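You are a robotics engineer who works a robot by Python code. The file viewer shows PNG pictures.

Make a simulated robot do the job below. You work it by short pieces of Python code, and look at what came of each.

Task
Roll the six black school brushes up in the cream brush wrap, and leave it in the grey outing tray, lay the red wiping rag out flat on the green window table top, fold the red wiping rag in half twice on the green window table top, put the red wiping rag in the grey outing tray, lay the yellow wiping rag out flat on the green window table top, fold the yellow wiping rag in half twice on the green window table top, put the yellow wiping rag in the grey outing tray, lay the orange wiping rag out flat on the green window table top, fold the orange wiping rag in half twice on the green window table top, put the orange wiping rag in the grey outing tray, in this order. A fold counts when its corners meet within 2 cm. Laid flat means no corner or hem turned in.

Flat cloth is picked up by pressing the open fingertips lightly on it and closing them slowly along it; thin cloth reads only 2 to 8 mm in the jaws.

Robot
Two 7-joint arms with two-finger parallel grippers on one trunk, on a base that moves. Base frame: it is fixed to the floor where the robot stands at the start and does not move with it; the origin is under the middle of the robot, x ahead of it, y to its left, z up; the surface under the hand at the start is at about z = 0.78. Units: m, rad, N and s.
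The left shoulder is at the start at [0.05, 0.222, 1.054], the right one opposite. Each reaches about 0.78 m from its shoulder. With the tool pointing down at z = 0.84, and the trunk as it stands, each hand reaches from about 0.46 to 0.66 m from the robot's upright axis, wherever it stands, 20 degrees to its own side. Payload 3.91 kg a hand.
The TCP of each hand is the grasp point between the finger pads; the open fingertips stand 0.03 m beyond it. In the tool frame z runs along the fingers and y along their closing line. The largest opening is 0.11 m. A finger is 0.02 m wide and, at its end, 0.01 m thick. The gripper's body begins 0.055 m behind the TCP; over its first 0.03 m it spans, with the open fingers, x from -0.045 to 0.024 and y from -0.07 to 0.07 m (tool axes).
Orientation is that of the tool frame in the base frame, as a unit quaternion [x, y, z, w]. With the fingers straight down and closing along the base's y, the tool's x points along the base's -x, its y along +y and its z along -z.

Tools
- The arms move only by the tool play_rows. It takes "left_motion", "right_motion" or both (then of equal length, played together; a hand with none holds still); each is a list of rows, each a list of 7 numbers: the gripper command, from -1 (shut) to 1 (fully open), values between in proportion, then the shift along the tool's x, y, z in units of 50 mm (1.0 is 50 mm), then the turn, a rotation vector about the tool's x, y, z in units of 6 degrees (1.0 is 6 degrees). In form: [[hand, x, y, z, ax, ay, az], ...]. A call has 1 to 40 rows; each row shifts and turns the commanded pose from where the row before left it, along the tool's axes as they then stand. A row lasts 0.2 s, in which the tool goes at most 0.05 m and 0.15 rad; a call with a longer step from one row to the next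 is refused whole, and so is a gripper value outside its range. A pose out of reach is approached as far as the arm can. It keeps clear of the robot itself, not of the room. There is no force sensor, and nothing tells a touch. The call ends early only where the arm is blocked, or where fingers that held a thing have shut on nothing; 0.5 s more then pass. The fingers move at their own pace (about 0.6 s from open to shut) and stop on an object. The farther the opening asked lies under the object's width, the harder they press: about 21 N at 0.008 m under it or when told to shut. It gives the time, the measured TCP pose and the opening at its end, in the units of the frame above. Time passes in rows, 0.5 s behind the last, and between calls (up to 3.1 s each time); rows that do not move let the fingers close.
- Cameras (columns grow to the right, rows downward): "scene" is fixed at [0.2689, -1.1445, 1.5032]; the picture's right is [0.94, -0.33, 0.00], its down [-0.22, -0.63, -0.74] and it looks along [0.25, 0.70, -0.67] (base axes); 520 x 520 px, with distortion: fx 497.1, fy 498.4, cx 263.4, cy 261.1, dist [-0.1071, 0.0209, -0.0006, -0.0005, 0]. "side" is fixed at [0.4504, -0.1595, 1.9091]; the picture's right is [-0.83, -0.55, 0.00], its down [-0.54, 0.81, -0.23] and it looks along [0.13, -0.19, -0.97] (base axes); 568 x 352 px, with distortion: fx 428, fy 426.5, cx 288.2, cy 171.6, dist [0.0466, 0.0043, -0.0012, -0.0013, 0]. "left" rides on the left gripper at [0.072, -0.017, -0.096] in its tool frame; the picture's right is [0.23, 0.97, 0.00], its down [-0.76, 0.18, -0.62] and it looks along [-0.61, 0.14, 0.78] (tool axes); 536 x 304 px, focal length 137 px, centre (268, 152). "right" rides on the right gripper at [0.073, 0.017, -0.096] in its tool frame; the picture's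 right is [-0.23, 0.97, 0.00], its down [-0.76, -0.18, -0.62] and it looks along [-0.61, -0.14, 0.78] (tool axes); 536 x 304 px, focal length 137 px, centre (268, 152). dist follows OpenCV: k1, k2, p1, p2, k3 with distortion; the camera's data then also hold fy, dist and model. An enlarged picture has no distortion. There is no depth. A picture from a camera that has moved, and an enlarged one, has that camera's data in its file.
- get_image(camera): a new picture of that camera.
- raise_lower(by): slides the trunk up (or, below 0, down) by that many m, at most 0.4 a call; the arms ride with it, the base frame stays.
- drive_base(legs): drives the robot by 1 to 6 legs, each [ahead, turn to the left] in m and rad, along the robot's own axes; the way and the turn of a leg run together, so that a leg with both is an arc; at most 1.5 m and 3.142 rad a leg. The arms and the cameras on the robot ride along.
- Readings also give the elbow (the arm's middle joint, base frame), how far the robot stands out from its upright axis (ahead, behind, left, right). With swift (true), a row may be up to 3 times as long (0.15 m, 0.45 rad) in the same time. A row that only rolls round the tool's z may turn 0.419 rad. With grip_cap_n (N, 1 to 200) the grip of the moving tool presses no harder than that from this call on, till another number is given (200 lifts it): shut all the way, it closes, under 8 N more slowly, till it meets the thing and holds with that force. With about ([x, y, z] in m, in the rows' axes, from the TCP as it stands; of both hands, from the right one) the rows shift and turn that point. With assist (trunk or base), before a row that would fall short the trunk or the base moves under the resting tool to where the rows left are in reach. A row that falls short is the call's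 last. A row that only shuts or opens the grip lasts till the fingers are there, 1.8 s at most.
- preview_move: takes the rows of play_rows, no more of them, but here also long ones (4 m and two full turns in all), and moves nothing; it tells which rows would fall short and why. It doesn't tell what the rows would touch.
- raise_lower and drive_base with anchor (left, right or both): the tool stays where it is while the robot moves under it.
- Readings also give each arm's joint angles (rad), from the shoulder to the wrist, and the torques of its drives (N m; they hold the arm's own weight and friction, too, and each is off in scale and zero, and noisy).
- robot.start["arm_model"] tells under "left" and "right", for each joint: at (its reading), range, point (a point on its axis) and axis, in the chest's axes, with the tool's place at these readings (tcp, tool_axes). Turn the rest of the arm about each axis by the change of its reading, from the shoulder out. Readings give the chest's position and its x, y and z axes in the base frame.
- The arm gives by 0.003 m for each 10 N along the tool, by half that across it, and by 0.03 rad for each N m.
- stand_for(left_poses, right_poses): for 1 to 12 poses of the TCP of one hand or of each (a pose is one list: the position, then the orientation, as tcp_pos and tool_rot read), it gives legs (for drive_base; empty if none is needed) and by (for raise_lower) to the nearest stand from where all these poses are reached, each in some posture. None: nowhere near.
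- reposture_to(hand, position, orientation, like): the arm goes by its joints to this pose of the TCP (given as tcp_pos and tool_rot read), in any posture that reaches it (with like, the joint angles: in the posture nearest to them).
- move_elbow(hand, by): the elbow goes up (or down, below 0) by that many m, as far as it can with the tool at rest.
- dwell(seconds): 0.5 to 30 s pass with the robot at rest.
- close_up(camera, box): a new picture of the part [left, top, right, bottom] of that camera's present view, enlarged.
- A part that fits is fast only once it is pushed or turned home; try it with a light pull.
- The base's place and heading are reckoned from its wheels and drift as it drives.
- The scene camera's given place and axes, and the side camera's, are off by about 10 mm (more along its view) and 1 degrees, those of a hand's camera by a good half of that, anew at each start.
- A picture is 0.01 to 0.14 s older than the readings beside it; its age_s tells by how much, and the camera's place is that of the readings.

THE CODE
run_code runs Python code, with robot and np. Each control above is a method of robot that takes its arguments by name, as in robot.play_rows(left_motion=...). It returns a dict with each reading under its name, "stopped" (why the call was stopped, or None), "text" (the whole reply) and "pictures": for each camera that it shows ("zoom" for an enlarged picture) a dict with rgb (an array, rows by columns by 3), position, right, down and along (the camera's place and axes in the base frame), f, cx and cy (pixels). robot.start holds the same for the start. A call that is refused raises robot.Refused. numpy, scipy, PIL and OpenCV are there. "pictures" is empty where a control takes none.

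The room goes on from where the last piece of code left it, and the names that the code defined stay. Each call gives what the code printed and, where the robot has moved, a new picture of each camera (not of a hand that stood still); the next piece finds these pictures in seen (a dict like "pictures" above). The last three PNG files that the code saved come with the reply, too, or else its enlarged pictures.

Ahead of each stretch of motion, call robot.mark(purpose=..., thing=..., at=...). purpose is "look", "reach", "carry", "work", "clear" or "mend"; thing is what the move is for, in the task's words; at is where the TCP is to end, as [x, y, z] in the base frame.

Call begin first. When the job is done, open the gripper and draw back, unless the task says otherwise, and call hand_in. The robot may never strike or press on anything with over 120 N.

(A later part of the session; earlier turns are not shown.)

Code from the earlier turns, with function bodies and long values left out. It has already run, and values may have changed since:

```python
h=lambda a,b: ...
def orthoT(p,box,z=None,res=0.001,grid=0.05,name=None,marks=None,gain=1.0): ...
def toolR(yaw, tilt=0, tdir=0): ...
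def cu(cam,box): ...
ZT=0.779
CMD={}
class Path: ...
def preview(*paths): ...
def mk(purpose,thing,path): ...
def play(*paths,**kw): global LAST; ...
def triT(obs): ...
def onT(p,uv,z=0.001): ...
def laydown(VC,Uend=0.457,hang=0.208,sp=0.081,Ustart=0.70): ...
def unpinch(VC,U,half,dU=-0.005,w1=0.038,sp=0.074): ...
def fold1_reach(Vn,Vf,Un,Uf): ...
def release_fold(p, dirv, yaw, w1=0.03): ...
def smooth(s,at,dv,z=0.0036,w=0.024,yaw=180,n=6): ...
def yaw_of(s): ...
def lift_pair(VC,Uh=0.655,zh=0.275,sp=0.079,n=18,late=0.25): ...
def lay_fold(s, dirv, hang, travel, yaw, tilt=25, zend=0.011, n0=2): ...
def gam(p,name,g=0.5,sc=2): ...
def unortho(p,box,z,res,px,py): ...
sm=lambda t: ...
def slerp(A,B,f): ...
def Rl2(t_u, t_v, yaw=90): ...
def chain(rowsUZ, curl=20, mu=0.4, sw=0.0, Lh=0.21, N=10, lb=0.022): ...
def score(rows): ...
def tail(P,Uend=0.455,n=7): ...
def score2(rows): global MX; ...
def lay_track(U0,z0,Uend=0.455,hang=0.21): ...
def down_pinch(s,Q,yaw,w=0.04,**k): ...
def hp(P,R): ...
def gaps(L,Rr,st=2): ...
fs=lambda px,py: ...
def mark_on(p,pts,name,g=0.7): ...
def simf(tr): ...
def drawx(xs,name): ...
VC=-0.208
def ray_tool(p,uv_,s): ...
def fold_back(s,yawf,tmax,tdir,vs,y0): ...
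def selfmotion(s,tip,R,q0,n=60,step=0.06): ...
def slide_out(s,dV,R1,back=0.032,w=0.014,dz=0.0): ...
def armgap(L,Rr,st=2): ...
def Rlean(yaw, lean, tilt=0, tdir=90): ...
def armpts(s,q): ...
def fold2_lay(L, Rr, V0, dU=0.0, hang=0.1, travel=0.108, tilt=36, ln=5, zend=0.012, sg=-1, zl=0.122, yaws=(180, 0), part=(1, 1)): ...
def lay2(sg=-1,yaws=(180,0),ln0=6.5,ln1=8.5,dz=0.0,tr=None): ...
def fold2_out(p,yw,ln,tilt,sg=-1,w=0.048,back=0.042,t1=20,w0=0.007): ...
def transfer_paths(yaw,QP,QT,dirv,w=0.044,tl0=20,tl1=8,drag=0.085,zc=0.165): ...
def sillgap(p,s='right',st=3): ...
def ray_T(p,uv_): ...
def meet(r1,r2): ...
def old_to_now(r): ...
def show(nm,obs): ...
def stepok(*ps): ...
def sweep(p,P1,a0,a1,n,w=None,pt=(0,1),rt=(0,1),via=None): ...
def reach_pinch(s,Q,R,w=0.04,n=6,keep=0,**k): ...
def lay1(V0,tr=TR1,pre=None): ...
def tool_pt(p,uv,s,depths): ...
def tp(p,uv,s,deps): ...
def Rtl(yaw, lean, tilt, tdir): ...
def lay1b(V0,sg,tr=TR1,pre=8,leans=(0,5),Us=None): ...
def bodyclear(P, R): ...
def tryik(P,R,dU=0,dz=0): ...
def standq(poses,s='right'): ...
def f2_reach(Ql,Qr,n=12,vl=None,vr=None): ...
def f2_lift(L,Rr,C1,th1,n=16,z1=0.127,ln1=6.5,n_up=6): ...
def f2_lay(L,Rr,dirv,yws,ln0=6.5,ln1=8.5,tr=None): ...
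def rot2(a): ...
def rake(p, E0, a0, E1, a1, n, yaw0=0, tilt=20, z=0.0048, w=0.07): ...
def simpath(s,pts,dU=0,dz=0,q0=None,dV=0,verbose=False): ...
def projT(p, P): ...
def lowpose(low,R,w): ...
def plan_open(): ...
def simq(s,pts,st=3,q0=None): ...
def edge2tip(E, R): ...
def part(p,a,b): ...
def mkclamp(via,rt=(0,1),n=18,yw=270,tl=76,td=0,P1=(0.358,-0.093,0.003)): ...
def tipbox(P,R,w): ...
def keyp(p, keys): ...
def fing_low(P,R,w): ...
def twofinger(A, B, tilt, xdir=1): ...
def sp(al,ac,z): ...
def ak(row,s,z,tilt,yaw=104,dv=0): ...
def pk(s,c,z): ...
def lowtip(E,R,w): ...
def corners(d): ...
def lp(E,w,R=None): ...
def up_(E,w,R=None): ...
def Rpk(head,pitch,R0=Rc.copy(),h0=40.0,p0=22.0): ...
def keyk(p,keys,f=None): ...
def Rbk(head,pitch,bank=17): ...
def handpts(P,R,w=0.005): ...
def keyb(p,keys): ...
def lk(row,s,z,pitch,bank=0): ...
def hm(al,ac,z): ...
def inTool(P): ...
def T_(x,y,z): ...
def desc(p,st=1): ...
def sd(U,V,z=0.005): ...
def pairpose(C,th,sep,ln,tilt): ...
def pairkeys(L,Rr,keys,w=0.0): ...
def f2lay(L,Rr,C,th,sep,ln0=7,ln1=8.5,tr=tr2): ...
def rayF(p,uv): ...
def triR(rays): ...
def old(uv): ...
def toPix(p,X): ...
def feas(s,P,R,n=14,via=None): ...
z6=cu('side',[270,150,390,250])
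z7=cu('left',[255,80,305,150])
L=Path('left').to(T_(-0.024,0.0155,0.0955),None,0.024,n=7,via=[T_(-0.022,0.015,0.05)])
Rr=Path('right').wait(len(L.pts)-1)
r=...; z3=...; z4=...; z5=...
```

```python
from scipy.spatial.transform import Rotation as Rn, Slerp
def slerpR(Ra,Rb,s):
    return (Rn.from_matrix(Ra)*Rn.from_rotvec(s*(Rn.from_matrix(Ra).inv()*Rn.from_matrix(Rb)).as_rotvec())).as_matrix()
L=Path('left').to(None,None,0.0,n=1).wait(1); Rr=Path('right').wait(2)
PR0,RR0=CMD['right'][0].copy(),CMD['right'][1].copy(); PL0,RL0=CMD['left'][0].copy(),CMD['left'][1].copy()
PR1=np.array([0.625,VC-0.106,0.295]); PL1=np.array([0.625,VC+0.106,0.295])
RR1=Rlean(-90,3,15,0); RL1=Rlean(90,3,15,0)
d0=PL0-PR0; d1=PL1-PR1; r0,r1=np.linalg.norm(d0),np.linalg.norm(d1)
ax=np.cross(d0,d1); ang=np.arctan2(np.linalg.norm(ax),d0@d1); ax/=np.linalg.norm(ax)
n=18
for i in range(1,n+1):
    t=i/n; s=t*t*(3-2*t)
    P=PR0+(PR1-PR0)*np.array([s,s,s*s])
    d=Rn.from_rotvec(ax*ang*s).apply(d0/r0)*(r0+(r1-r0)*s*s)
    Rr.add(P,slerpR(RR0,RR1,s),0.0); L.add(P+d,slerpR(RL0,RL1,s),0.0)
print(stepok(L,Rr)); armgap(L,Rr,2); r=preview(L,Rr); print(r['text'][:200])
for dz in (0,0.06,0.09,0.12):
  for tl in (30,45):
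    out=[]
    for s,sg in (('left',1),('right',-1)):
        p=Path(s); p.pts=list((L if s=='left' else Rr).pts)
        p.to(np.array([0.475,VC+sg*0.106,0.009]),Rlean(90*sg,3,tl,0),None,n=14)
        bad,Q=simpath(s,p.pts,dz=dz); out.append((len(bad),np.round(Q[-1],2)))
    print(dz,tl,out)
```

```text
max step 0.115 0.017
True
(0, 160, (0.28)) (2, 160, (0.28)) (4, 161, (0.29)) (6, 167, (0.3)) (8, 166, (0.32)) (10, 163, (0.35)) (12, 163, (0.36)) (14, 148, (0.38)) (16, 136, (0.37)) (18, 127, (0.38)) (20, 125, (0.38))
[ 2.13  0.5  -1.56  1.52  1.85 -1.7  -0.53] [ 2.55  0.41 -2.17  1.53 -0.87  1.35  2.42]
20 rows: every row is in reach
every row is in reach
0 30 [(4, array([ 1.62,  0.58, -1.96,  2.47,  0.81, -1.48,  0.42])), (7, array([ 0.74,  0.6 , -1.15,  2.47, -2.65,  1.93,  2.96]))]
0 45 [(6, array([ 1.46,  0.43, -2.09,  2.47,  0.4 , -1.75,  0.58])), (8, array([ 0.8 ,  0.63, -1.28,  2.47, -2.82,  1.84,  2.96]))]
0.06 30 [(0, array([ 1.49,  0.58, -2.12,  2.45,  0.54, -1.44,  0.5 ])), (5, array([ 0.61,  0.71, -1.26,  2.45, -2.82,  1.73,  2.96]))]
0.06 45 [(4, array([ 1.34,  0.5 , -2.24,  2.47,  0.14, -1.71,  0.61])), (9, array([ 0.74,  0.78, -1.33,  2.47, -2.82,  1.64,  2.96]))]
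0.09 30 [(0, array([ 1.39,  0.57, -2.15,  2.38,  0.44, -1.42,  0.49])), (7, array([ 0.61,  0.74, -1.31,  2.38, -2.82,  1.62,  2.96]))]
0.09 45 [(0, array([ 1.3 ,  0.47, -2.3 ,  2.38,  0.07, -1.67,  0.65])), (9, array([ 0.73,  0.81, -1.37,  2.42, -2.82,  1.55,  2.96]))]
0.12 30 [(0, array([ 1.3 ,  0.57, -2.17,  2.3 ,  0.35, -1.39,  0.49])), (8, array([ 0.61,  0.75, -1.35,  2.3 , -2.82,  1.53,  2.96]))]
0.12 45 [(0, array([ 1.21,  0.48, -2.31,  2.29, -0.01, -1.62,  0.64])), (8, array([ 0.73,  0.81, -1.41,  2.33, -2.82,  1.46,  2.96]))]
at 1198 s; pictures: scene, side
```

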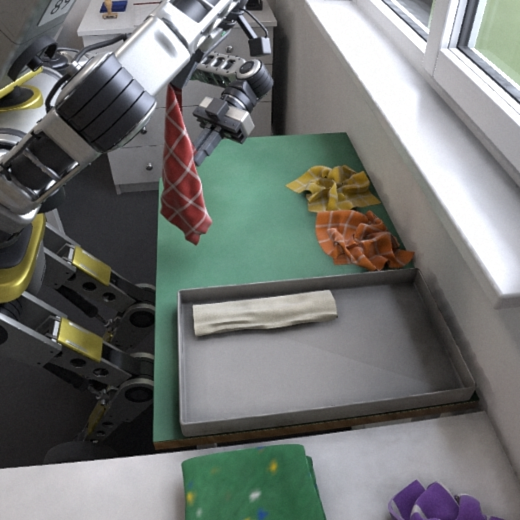

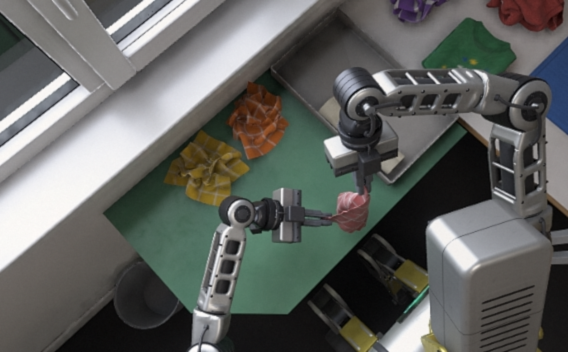

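```python
mk('mend','red wiping rag',L); r=play(L,Rr)
z5=cu('left',[150,0,400,190]); gam(z5,'a.png',0.7,2)
z4=cu('right',[150,0,400,190]); gam(z4,'b.png',0.7,2)
z3=cu('scene',[170,50,350,250]); gam(z3,'c.png',0.7,2)
```

```text
left tip [ 0.624  -0.1012  0.2957] err mm [-1.   0.8  0.7] rot err [ 0.   0.2 -0.1] w 0.0019 q [ 2.12  0.5  -1.54  1.52  1.85 -1.7  -0.53] tq [11.58, -0.65, 4.81, -2.27]
right tip [ 0.6249 -0.3139  0.2936] err mm [-0.1  0.1 -1.4] rot err [ 0.4 -0.3  0.2] w 0.0019 q [ 2.54  0.42 -2.17  1.54 -0.88  1.33  2.42] tq [11.24, 0.42, 4.46, -3.51]
at 1204 s; pictures: scene, right, left, side, a.png, b.png, c.png
```

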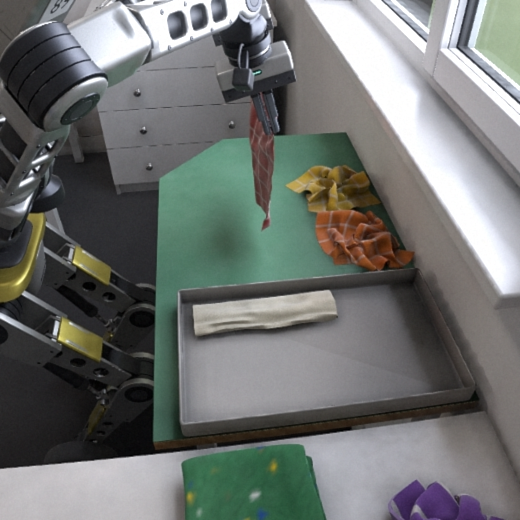

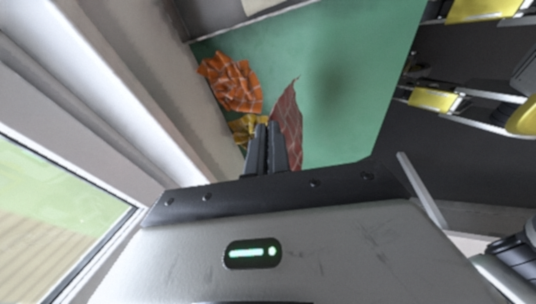

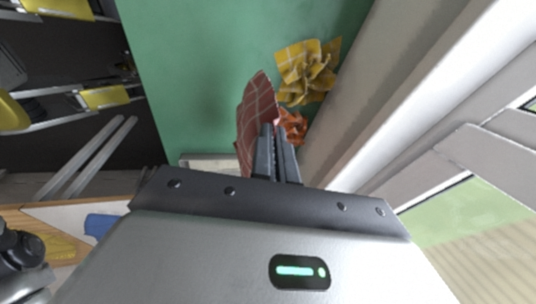

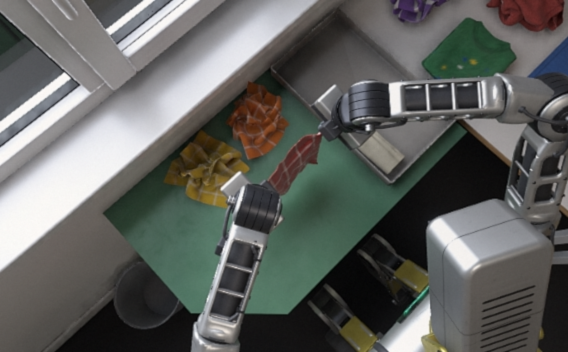

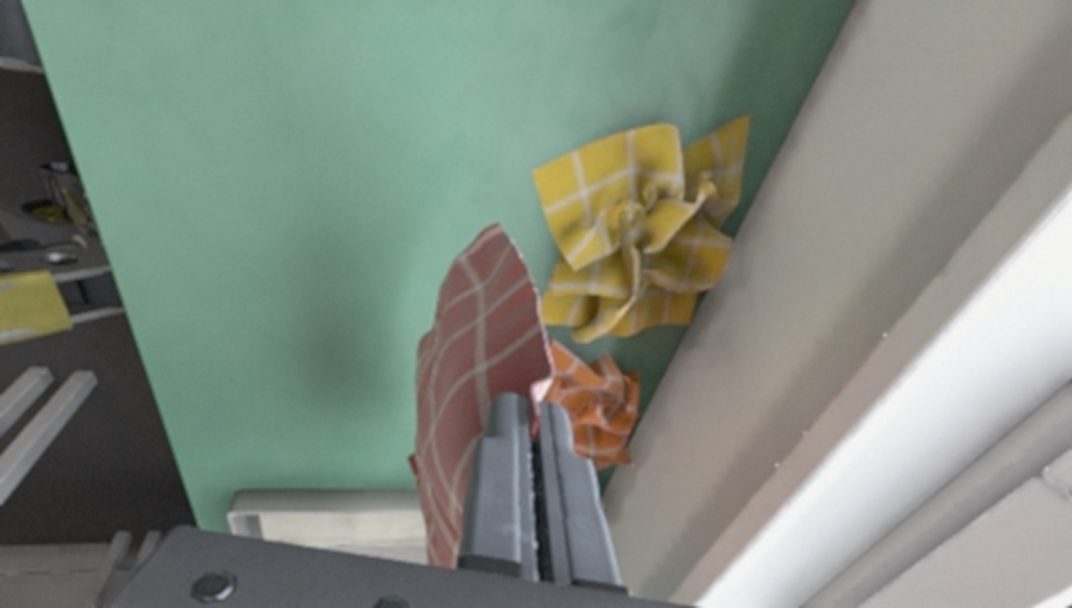

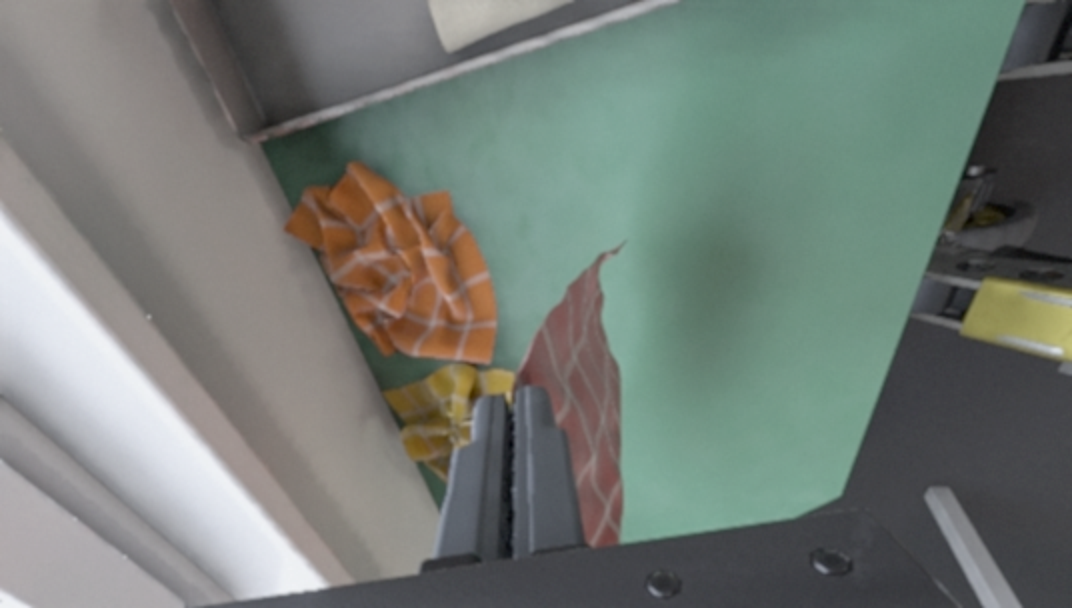

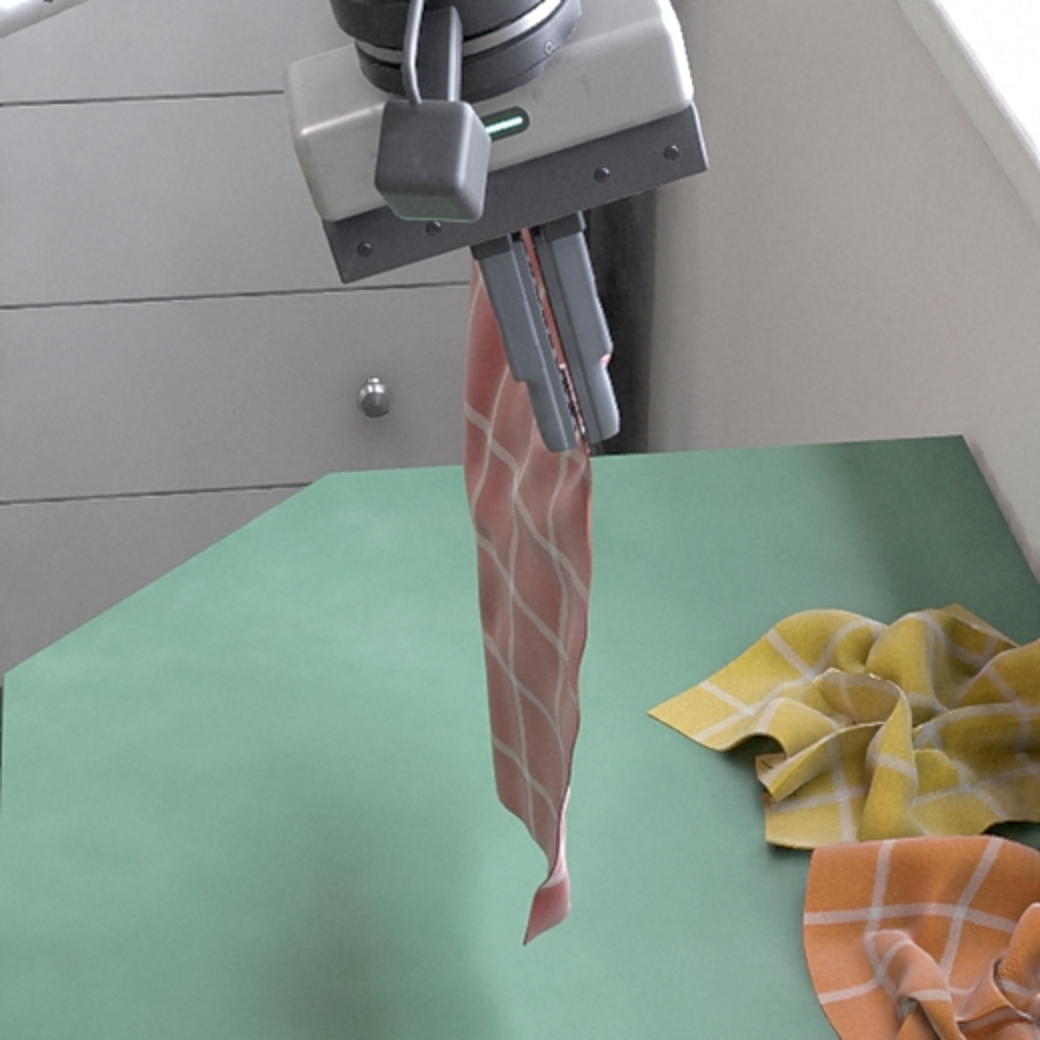

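```python
print(np.round(lay_track(0.68,0.275,hang=0.228),3).tolist())
L=Path('left'); Rr=Path('right')
sp=0.109
for p,sg in ((L,1),(Rr,-1)):
    p.to(np.array([0.705,VC+sg*sp,0.256]),Rlean(90*sg,3,20,0),0.0,n=8)
tr=[(0.703,0.248,20,0),(0.696,0.240,20,0),(0.684,0.233,20,0),(0.668,0.226,20,0),(0.649,0.217,20,0),(0.628,0.206,20,0),(0.606,0.192,20,0),(0.584,0.176,20,0),(0.562,0.158,20,0),(0.541,0.139,19,0),(0.521,0.119,17,0),(0.503,0.099,15,0),(0.487,0.080,12,0),(0.473,0.063,9,0),(0.461,0.048,7,0),(0.452,0.037,5,0),(0.446,0.030,4,0),(0.442,0.028,3,0.014),(0.438,0.028,2,0.026),(0.433,0.030,0,0.03),(0.429,0.04,-1,0.03),(0.430,0.06,-1,0.03),(0.435,0.075,0,0.03)]
for U,z,tl,w in tr:
    for p,sg in ((L,1),(Rr,-1)):
        p.add(np.array([U,VC+sg*sp,z]),Rlean(90*sg,3,tl,0),w)
print(stepok(L,Rr),len(L.pts))
for s,p in (('left',L),('right',Rr)):
    bad,Q=simpath(s,p.pts); print(s,bad,np.round(Q[8],2),np.round(Q[-6],2),np.round(Q[-3],2))
r=preview(L,Rr); print(r['text'][:400])
```

```text
[[0.688, 0.26], [0.7, 0.248], [0.705, 0.24], [0.661, 0.221], [0.62, 0.195], [0.582, 0.166], [0.559, 0.15], [0.538, 0.133], [0.519, 0.115], [0.503, 0.098], [0.488, 0.079], [0.475, 0.061], [0.464, 0.042], [0.455, 0.022]]
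max step 0.052 0.028
True 32
left [] [ 2.01  0.44 -1.61  1.34  1.69 -1.55 -0.67] [ 1.73  0.7  -1.83  2.38  1.48 -1.33  0.1 ] [ 1.75  0.71 -1.8   2.37  1.6  -1.34  0.07]
right [20, 21, 22, 23, 24, 25, 26, 27, 28, 29] [ 2.38  0.34 -2.22  1.36 -0.98  1.21  2.34] [ 2.44  0.3  -2.53  2.34 -1.15  0.6   2.96] [ 2.47  0.3  -2.53  2.38 -1.1   0.59  2.96]
31 rows: right hand would fall short: row 22, 23 (row 22: joint 3, 7 at its end (1 is at the shoulder); short by 0.012 m and 0.017 rad; another posture of the arm reaches the last pose; with assist the robot looks for a place from which the rows are in reach)
right hand would fall short: row 22, 23 (row 22: joint 3, 7 at its end (1 is at the shoulder); short by 0.012 m and 0.017 rad; another posture of the arm reaches the last pose; with assist the robot looks for a place from which the rows are in reach)
at 1205 s; pictures: scene, side
```

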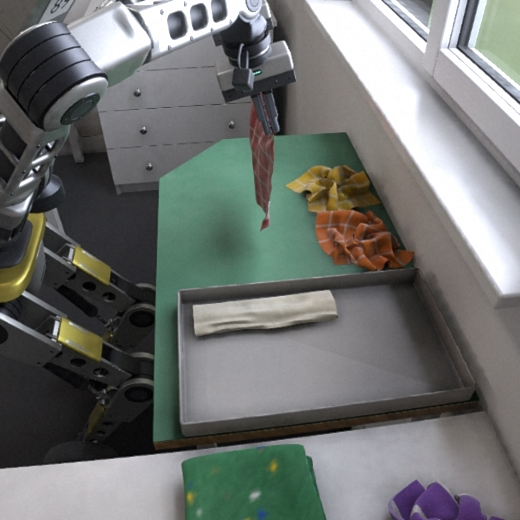

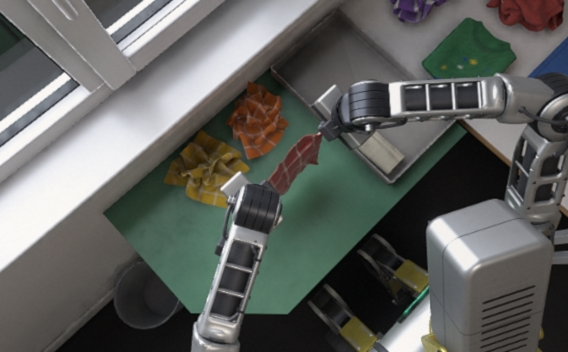

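```python
def layflat(dy=12,tle=3,dU=0.0,sp=0.109):
    L=Path('left'); Rr=Path('right')
    for p,sg in ((L,1),(Rr,-1)):
        p.to(np.array([0.705,VC+sg*sp,0.256]),Rlean(90*sg,3,15,0),0.0,n=8)
    for i,(U,z,tl,w) in enumerate(tr):
        f=np.clip((i-4)/10,0,1)
        t2=15+(tle-15)*f if i<17 else tle-(i-16)*0.8
        L.add(np.array([U+dU*f,VC+sp,z]),Rlean(90,3,min(15,max(tl,6)),0),w)
        Rr.add(np.array([U+dU*f,VC-sp,z]),Rlean(-90+dy*f,3,t2,0),w)
    return L,Rr
for dy,tle in ((8,0),(12,3),(15,4),(20,5)):
    L,Rr=layflat(dy,tle)
    bad,Q=simpath('right',Rr.pts); r=preview(L,Rr); print(dy,tle,bad,np.round(np.max(np.abs(Q),0),2),r['text'][:100])
```

```text
31 rows: every row is in reach
8 0 [] [2.55 0.51 2.45 2.35 1.27 1.34 2.91] every row is in reach
31 rows: every row is in reach
12 3 [] [2.55 0.5  2.45 2.39 1.37 1.34 2.94] every row is in reach
31 rows: every row is in reach
15 4 [] [2.55 0.5  2.45 2.4  1.4  1.34 2.92] every row is in reach
31 rows: every row is in reach
20 5 [] [2.55 0.51 2.44 2.41 1.43 1.34 2.87] every row is in reach
at 1205 s; pictures: scene, side
```

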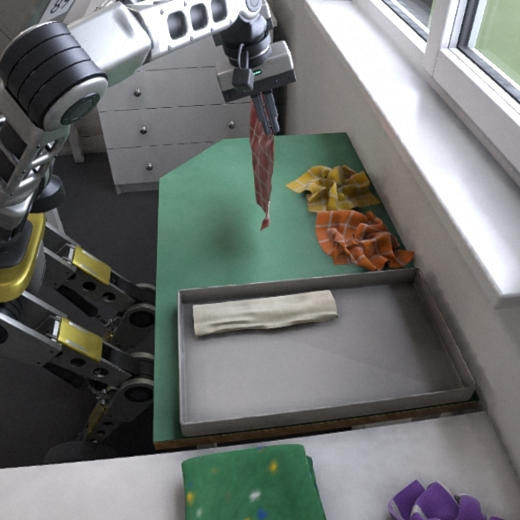

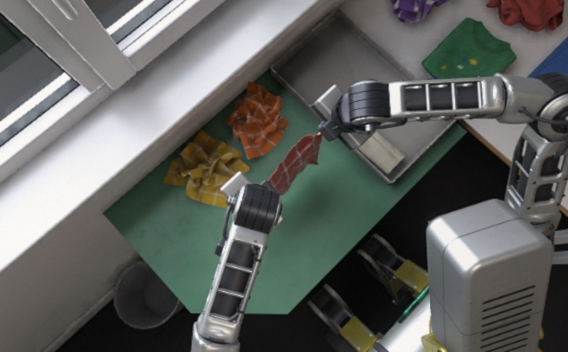

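```python
L,Rr=layflat(10,2)
mk('work','red wiping rag',L); r=play(part(L,0,26),part(Rr,0,26))
z3=cu('scene',[150,120,340,290]); gam(z3,'a.png',0.8,2)
pd=cu('side',[230,130,400,290]); orthoT(pd,(0.38,0.76,-0.38,-0.03),z=ZT+0.002,res=0.0004,name='b.png')
```

```text
left tip [ 0.444  -0.0975  0.0316] err mm [-2.   1.5  1.6] rot err [-0.2  0.   0. ] w 0.0019 q [ 1.75  0.71 -1.84  2.41  1.44 -1.32  0.13] tq [8.31, -0.1, 4.29, -0.2]
right tip [ 0.4463 -0.3164  0.029 ] err mm [ 0.3  0.6 -1. ] rot err [ 0.3 -0.2  0.2] w 0.0019 q [ 2.35  0.39 -2.46  2.36 -1.34  0.69  2.95] tq [8.96, -0.15, 3.61, -1.05]
at 1210 s; pictures: scene, right, left, side, a.png, b.png
```

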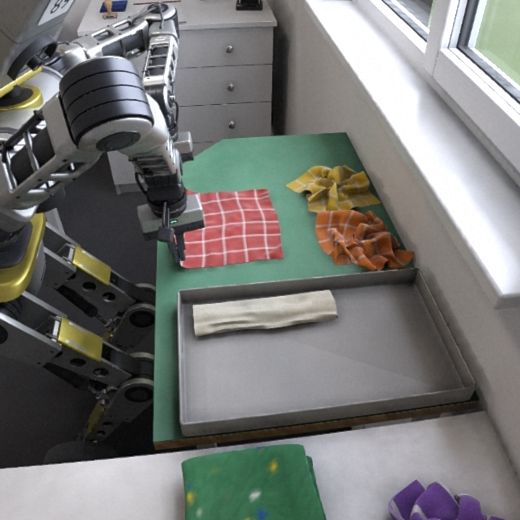

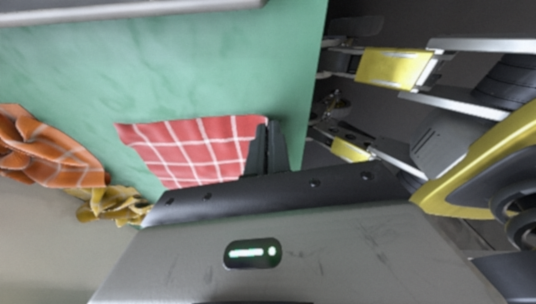

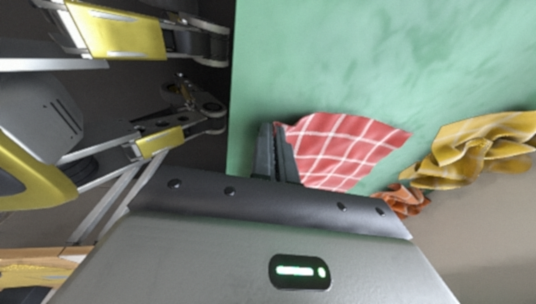

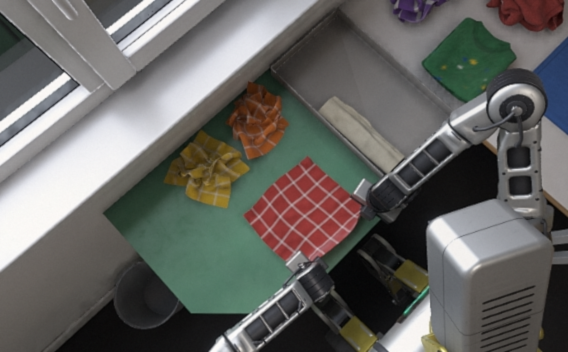

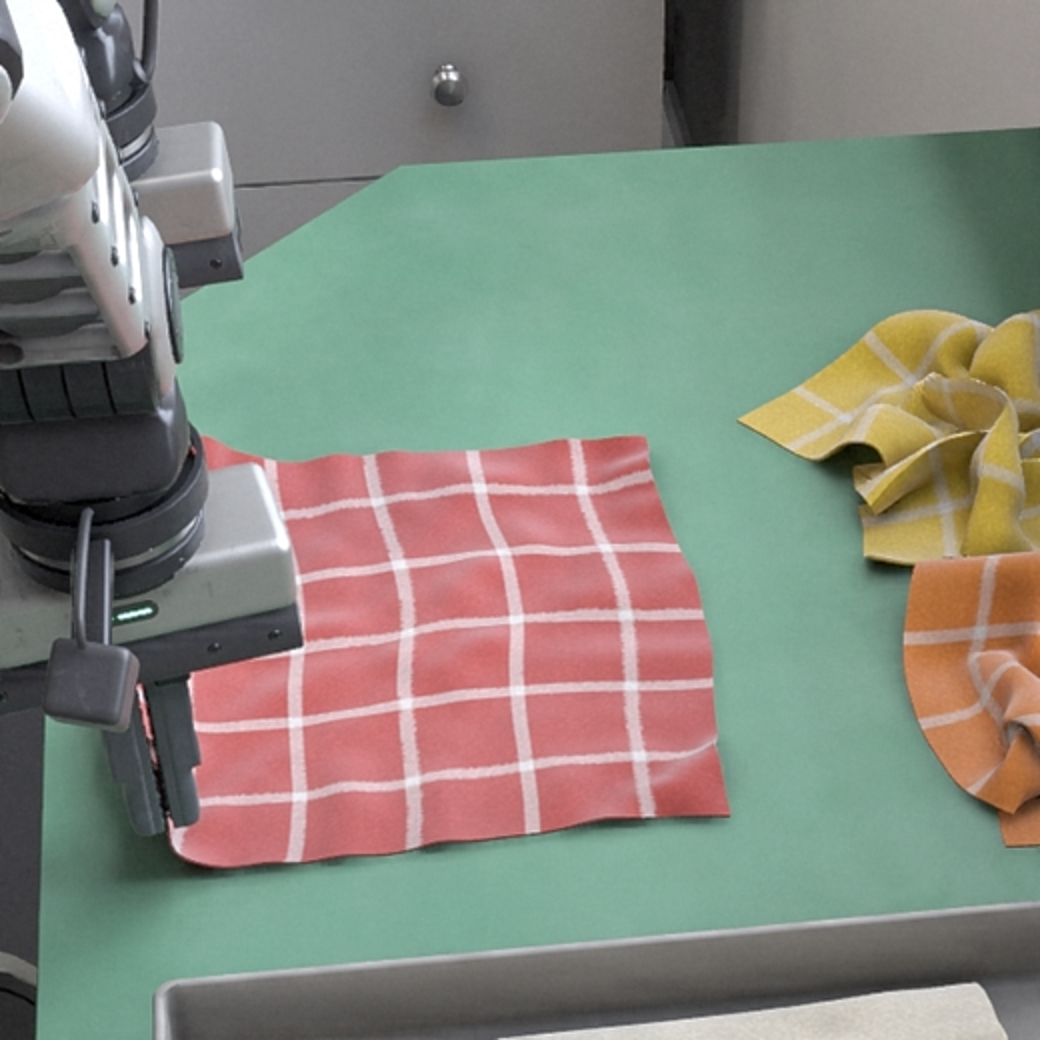

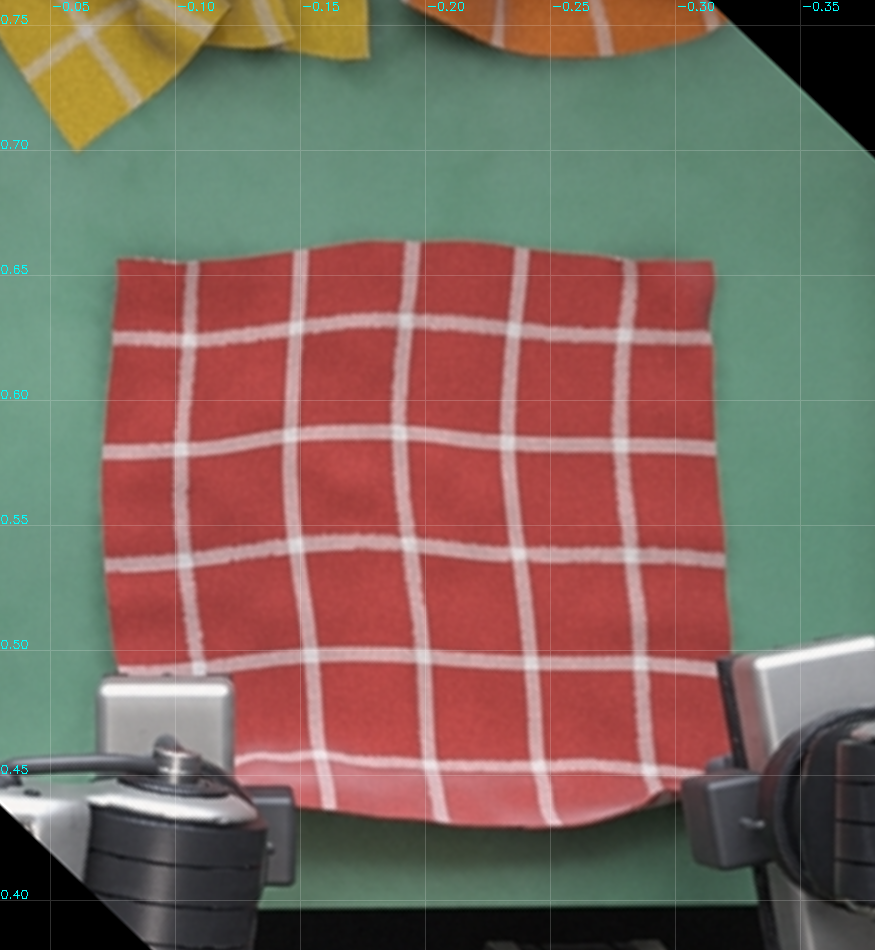

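```python
L2=Path('left'); R2=Path('right')
for U,z,w,tl in [(0.442,0.027,0.012,2),(0.437,0.025,0.026,1),(0.431,0.025,0.032,0),(0.425,0.028,0.032,-1),(0.421,0.036,0.032,-2),(0.420,0.052,0.032,-2),(0.424,0.07,0.032,-2)]:
    L2.add(np.array([U,VC+0.109,z]),Rlean(90,3,tl+3,0),w)
    R2.add(np.array([U,VC-0.109,z]),Rlean(-78,3,tl,0),w)
r=preview(L2,R2); print(r['text'][:200])
if 'short' not in r['text']:
    mk('clear','red wiping rag',L2); r=play(L2,R2)
    z3=cu('scene',[150,140,320,290]); gam(z3,'a.png',0.8,2)
    z5=cu('left',[200,40,420,190]); gam(z5,'b.png',0.7,2)
    z4=cu('right',[120,40,340,190]); gam(z4,'c.png',0.7,2)
```

```text
7 rows: every row is in reach
every row is in reach
left tip [ 0.4223 -0.0978  0.0718] err mm [-1.7  1.2  1.8] rot err [ 0.1  0.2 -0. ] w 0.0319 q [ 1.85  0.72 -1.74  2.42  1.7  -1.38  0.1 ] tq [7.62, -0.47, 4.16, -1.09]
right tip [ 0.4238 -0.3167  0.0693] err mm [-0.2  0.3 -0.7] rot err [ 0.4 -0.  -0.1] w 0.0319 q [ 2.42  0.5  -2.35  2.38 -1.1   0.85  2.77] tq [8.38, -0.85, 3.62, -1.57]
at 1212 s; pictures: scene, right, left, side, a.png, b.png, c.png
```

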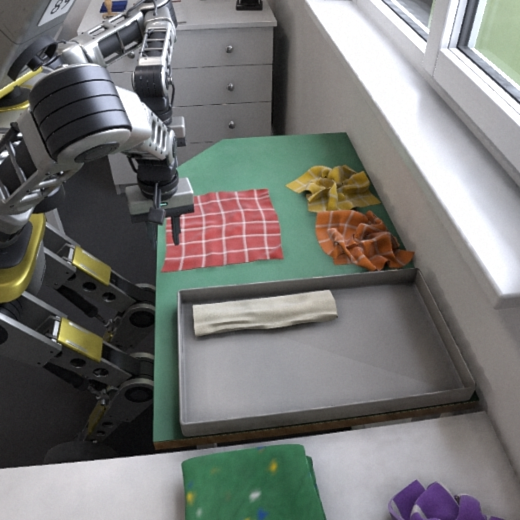

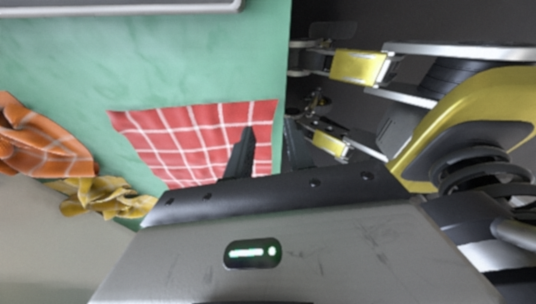

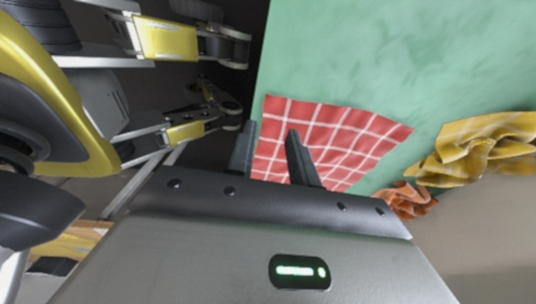

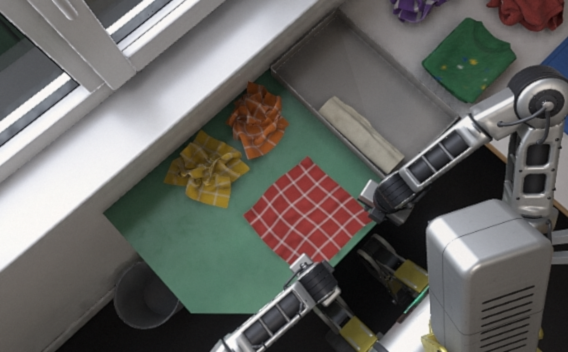

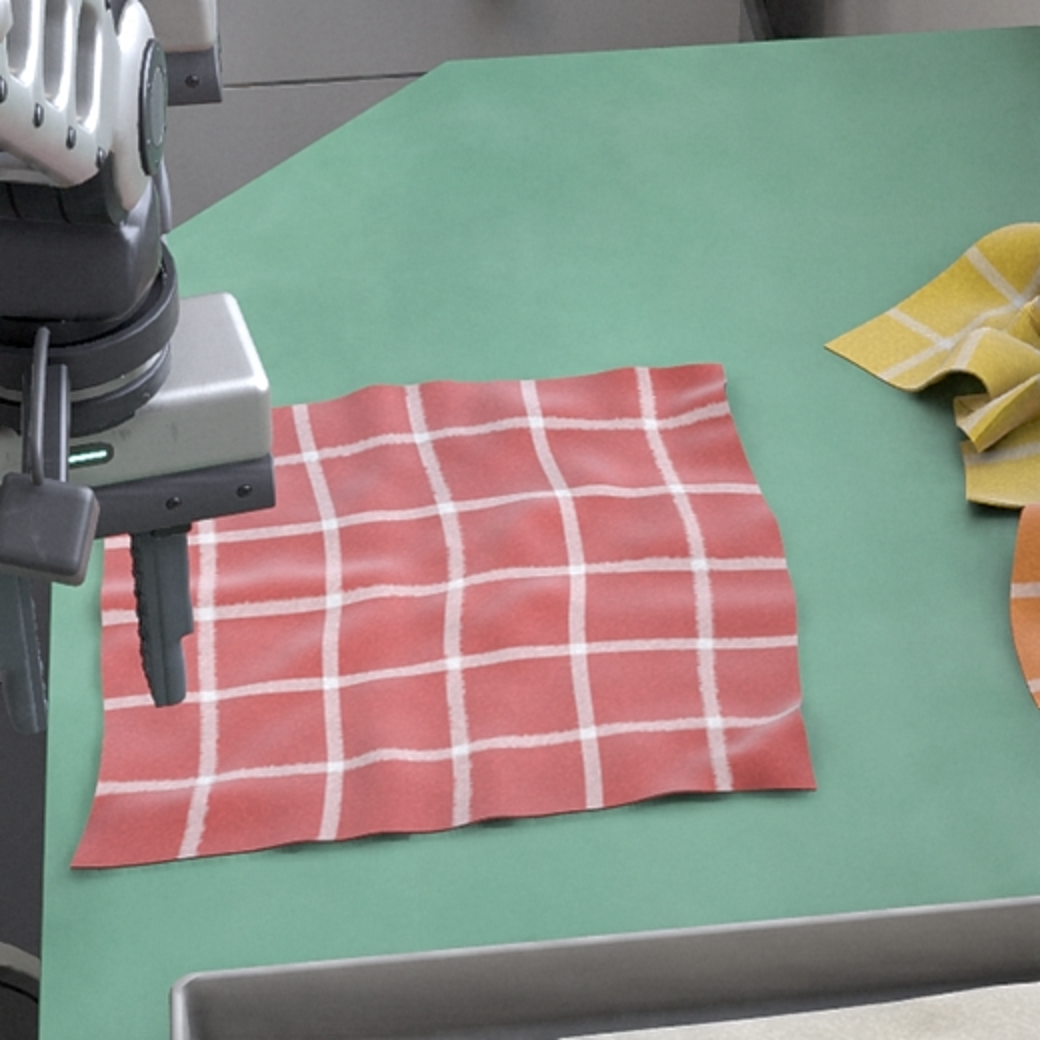

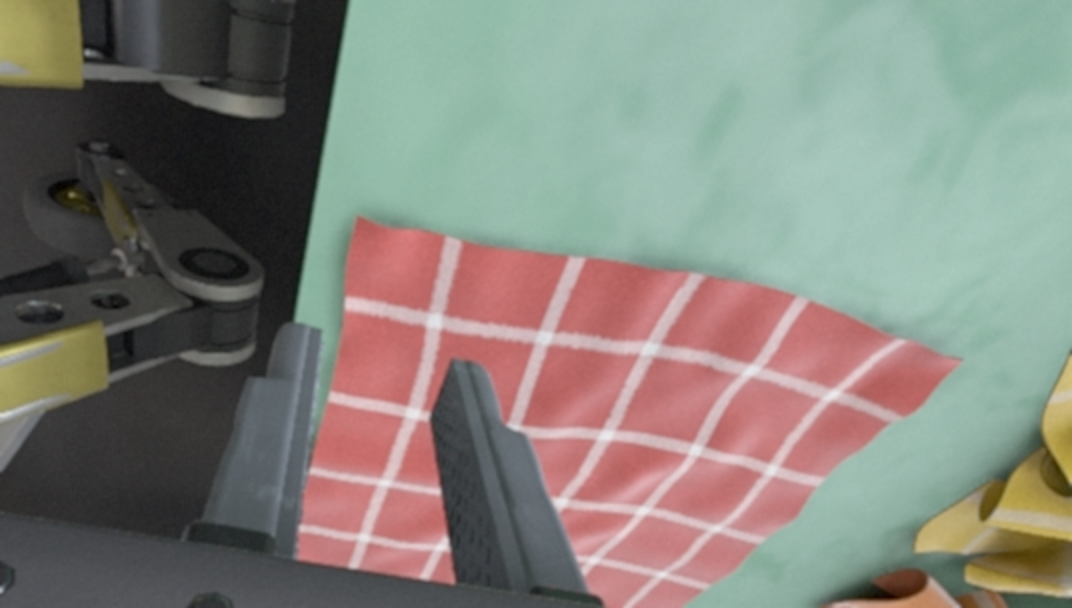

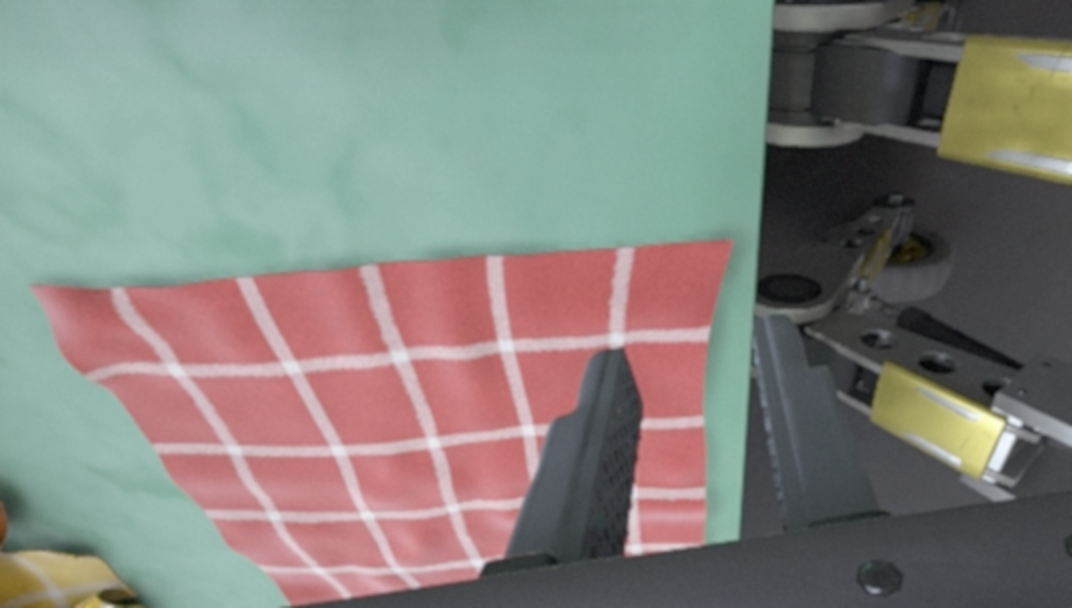

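```python
pd=cu('side',[235,145,385,285]); orthoT(pd,(0.38,0.69,-0.36,-0.04),z=ZT+0.002,res=0.00033,grid=0.02,name='a.png')
orthoT(z3,(0.38,0.69,-0.36,-0.04),z=ZT+0.002,res=0.00033,grid=0.02,name='b.png')
print('NL',onT(z5,h(358,217),0.002),'FL',onT(z5,h(962,359),0.002),onT(z3,h(722,364),0.002),triT([(z5,h(962,359)),(z3,h(722,364))]))
print('NR',onT(z4,h(732,241),0.002),onT(z3,h(71,867),0.002),triT([(z4,h(732,241)),(z3,h(71,867))]))
print('FR',triT([(z4,h(32,285)),(z3,h(817,790))]))
print('bump',triT([(z4,h(108,370)),(z3,h(797,708))]))
import inspect
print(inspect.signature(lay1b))
```

```text
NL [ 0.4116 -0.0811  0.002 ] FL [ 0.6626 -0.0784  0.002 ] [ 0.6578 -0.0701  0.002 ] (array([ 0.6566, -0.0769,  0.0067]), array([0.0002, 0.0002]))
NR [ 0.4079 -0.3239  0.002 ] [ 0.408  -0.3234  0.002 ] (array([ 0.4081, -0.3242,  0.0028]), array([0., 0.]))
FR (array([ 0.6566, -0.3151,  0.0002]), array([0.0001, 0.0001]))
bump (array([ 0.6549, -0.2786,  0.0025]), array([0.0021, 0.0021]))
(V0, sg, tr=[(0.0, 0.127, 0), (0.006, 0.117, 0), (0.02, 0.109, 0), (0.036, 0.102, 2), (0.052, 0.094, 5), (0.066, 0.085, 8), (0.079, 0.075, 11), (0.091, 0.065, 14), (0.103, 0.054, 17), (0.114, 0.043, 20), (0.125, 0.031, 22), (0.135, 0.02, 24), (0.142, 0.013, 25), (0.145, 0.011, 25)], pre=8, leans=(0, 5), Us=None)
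at 1212 s; pictures: a.png, b.png
```

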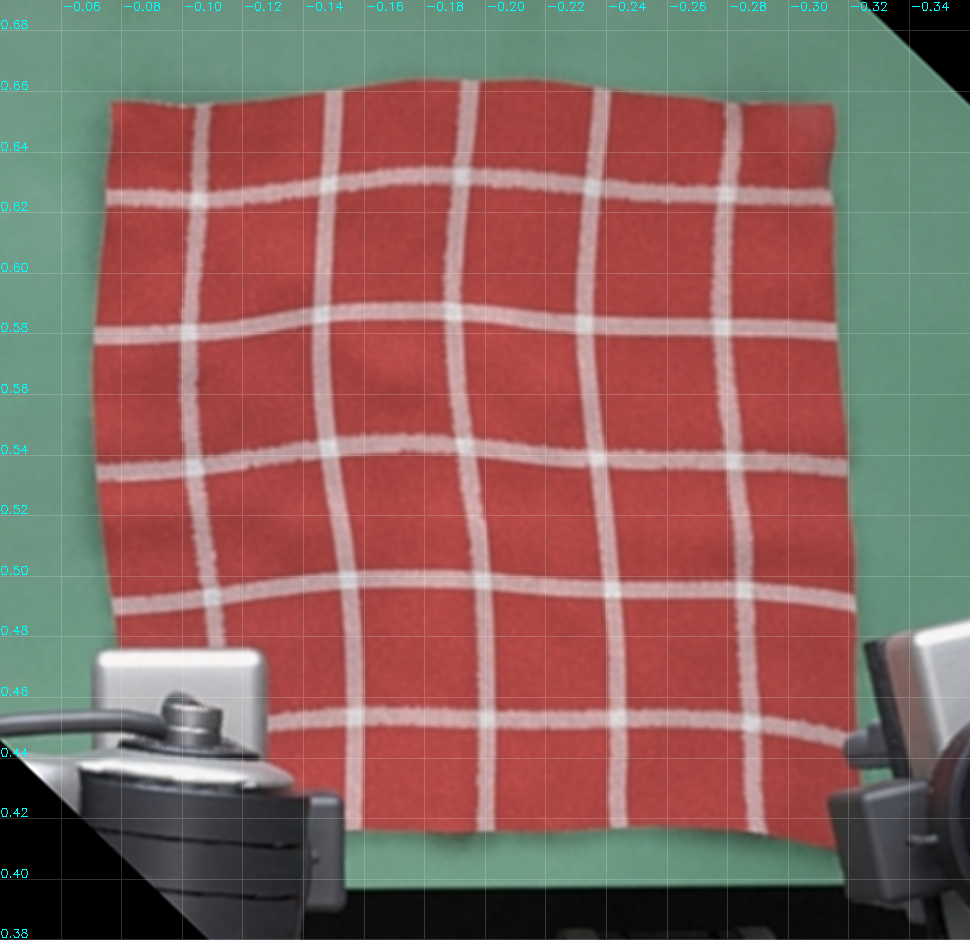

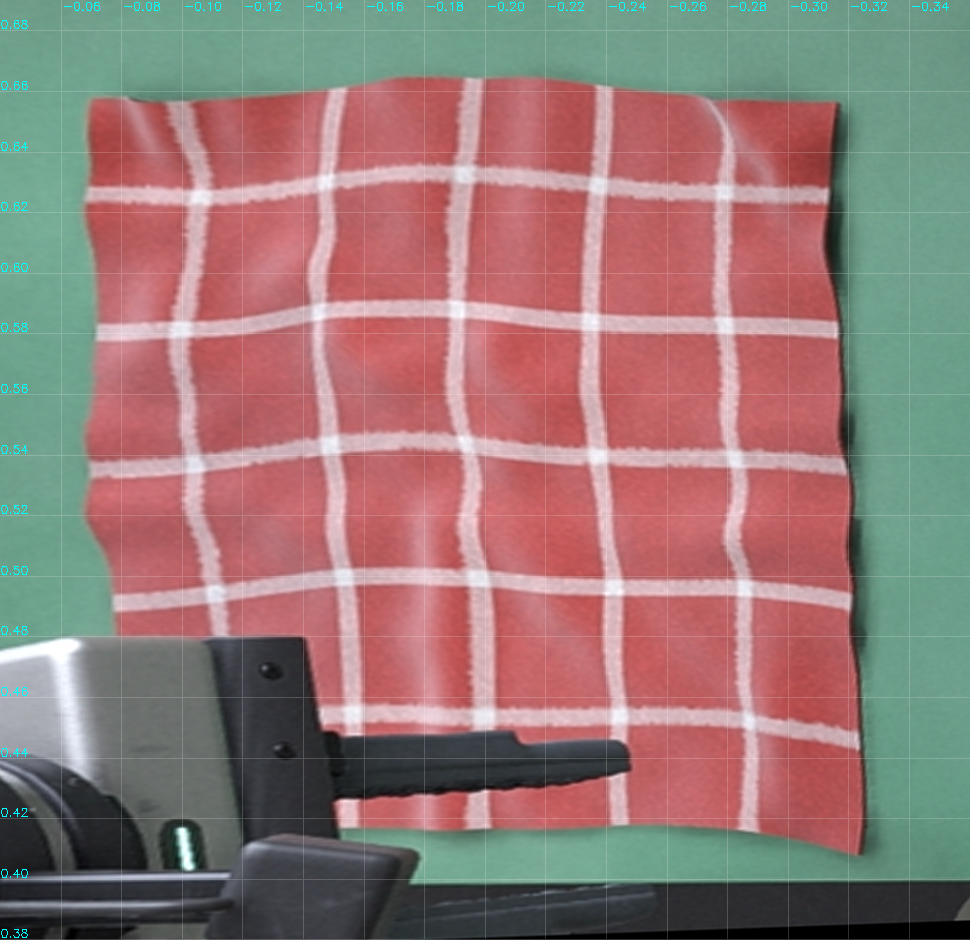

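```python
QL=np.array([0.4432,-0.2036,0.0]); QR=np.array([0.638,-0.1950,0.0])
L=reach_pinch('left',QL,toolR(182),n=14); Rr=reach_pinch('right',QR,toolR(2),n=14)
desc(L,2); desc(Rr,2)
print(stepok(L,Rr)); armgap(L,Rr,2); r=preview(L,Rr); print(r['text'][:300])
```

```text
0 [ 0.424 -0.099  0.07 ] tilt 3 tdir -72 x [ 0.    1.   -0.05] w 0.032
2 [ 0.426 -0.108  0.065] tilt 3 tdir -68 x [-0.13  0.99 -0.05] w 0.0331
4 [ 0.428 -0.121  0.057] tilt 3 tdir -62 x [-0.33  0.94 -0.04] w 0.0341
6 [ 0.431 -0.138  0.047] tilt 2 tdir -55 x [-0.56  0.83 -0.04] w 0.0352
8 [ 0.434 -0.156  0.037] tilt 2 tdir -47 x [-0.77  0.64 -0.03] w 0.0363
10 [ 0.438 -0.174  0.027] tilt 1 tdir -39 x [-0.91  0.41 -0.02] w 0.0373
12 [ 0.44  -0.189  0.018] tilt 1 tdir -32 x [-0.98  0.19 -0.01] w 0.0384
14 [ 0.443 -0.2    0.011] tilt 0 tdir -27 x [-1.    0.02 -0.  ] w 0.0395
16 [ 0.443 -0.204  0.005] tilt 0 tdir 90 x [-1.   -0.03 -0.  ] w 0.04
18 [ 0.443 -0.204  0.   ] tilt 0 tdir 90 x [-1.   -0.03 -0.  ] w 0.04
20 [ 0.443 -0.204  0.   ] tilt 0 tdir 90 x [-1.   -0.03 -0.  ] w 0.029
22 [ 0.443 -0.204  0.   ] tilt 0 tdir 90 x [-1.   -0.03 -0.  ] w 0.018
24 [ 0.443 -0.204  0.   ] tilt 0 tdir 90 x [-1.   -0.03 -0.  ] w 0.0
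25 [ 0.443 -0.204  0.   ] tilt 0 tdir 90 x [-1.   -0.03 -0.  ] w 0.0
0 [ 0.424 -0.317  0.07 ] tilt 4 tdir 132 x [ 0.21 -0.98 -0.06] w 0.032
2 [ 0.444 -0.306  0.064] tilt 4 tdir 135 x [ 0.33 -0.94 -0.06] w 0.0331
4 [ 0.474 -0.289  0.056] tilt 3 tdir 141 x [ 0.51 -0.86 -0.05] w 0.0343
6 [ 0.511 -0.267  0.045] tilt 2 tdir 148 x [ 0.7  -0.71 -0.04] w 0.0354
8 [ 0.551 -0.245  0.034] tilt 2 tdir 156 x [ 0.86 -0.51 -0.03] w 0.0366
10 [ 0.588 -0.223  0.023] tilt 1 tdir 163 x [ 0.96 -0.29 -0.02] w 0.0377
12 [ 0.618 -0.206  0.015] tilt 0 tdir 168 x [ 1.   -0.09 -0.01] w 0.0389
14 [ 0.638 -0.195  0.009] tilt 0 tdir -119 x [ 1.    0.03 -0.  ] w 0.04
16 [ 0.638 -0.195  0.   ] tilt 0 tdir -119 x [ 1.    0.03 -0.  ] w 0.04
18 [ 0.638 -0.195  0.   ] tilt 0 tdir -119 x [ 1.    0.03 -0.  ] w 0.0345
20 [ 0.638 -0.195  0.   ] tilt 0 tdir -119 x [ 1.    0.03 -0.  ] w 0.0235
22 [ 0.638 -0.195  0.   ] tilt 0 tdir -119 x [ 1.    0.03 -0.  ] w 0.0125
24 [ 0.638 -0.195  0.   ] tilt 0 tdir -119 x [ 1.    0.03 -0.  ] w 0.0
max step 0.141 0.024
True
(0, 128, (0.16)) (2, 108, (0.15)) (4, 82, (0.14)) (6, 60, (0.13)) (8, 52, (0.12)) (10, 63, (0.11)) (12, 82, (0.1)) (14, 84, (0.24)) (16, 81, (0.23)) (18, 81, (0.23)) (20, 81, (0.23)) (22, 81, (0.23)) (24, 81, (0.23)) (25, 81, (0.23))
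[ 1.7   0.24 -1.86  2.07  1.56 -1.29  1.85] [ 1.79  0.04 -2.09  1.25 -1.18  1.17  1.04]
25 rows: every row is in reach
every row is in reach
at 1212 s; pictures: scene, side
```

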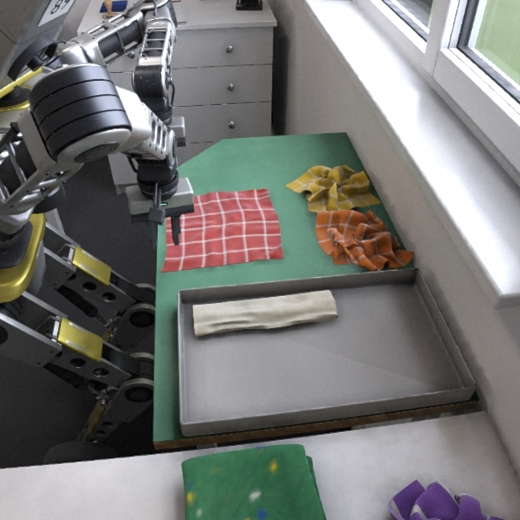

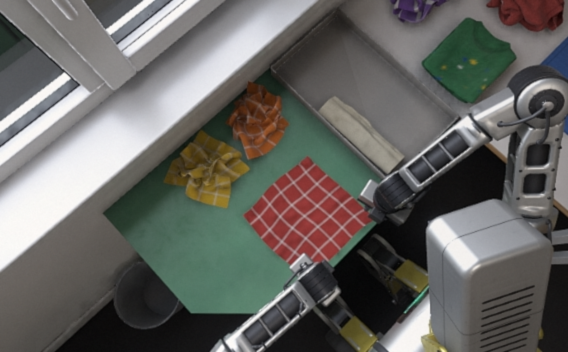

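```python
if len(Rr.pts)<len(L.pts): Rr.wait(len(L.pts)-len(Rr.pts))
mk('reach','red wiping rag',L); r=play(L,Rr)
z3=cu('scene',[150,160,310,290]); gam(z3,'a.png',0.8,2)
z5=cu('left',[190,70,350,190]); gam(z5,'b.png',0.7,2)
z4=cu('right',[190,70,350,190]); gam(z4,'c.png',0.7,2)
```

```text
left tip [ 0.4405 -0.2023  0.0026] err mm [-2.7  1.3  2.6] rot err [-0.   0.2  0.1] w 0.0034 q [ 1.68  0.24 -1.85  2.08  1.55 -1.29  1.86] tq [9.29, 0.53, 4.24, 0.53]
right tip [ 0.6388 -0.1937  0.0026] err mm [0.8 1.3 2.6] rot err [ 0.2 -0.3 -0. ] w 0.0043 q [ 1.78  0.04 -2.08  1.24 -1.19  1.18  1.04] tq [12.36, 0.84, 3.58, -1.29]
at 1228 s; pictures: scene, right, left, side, a.png, b.png, c.png
```

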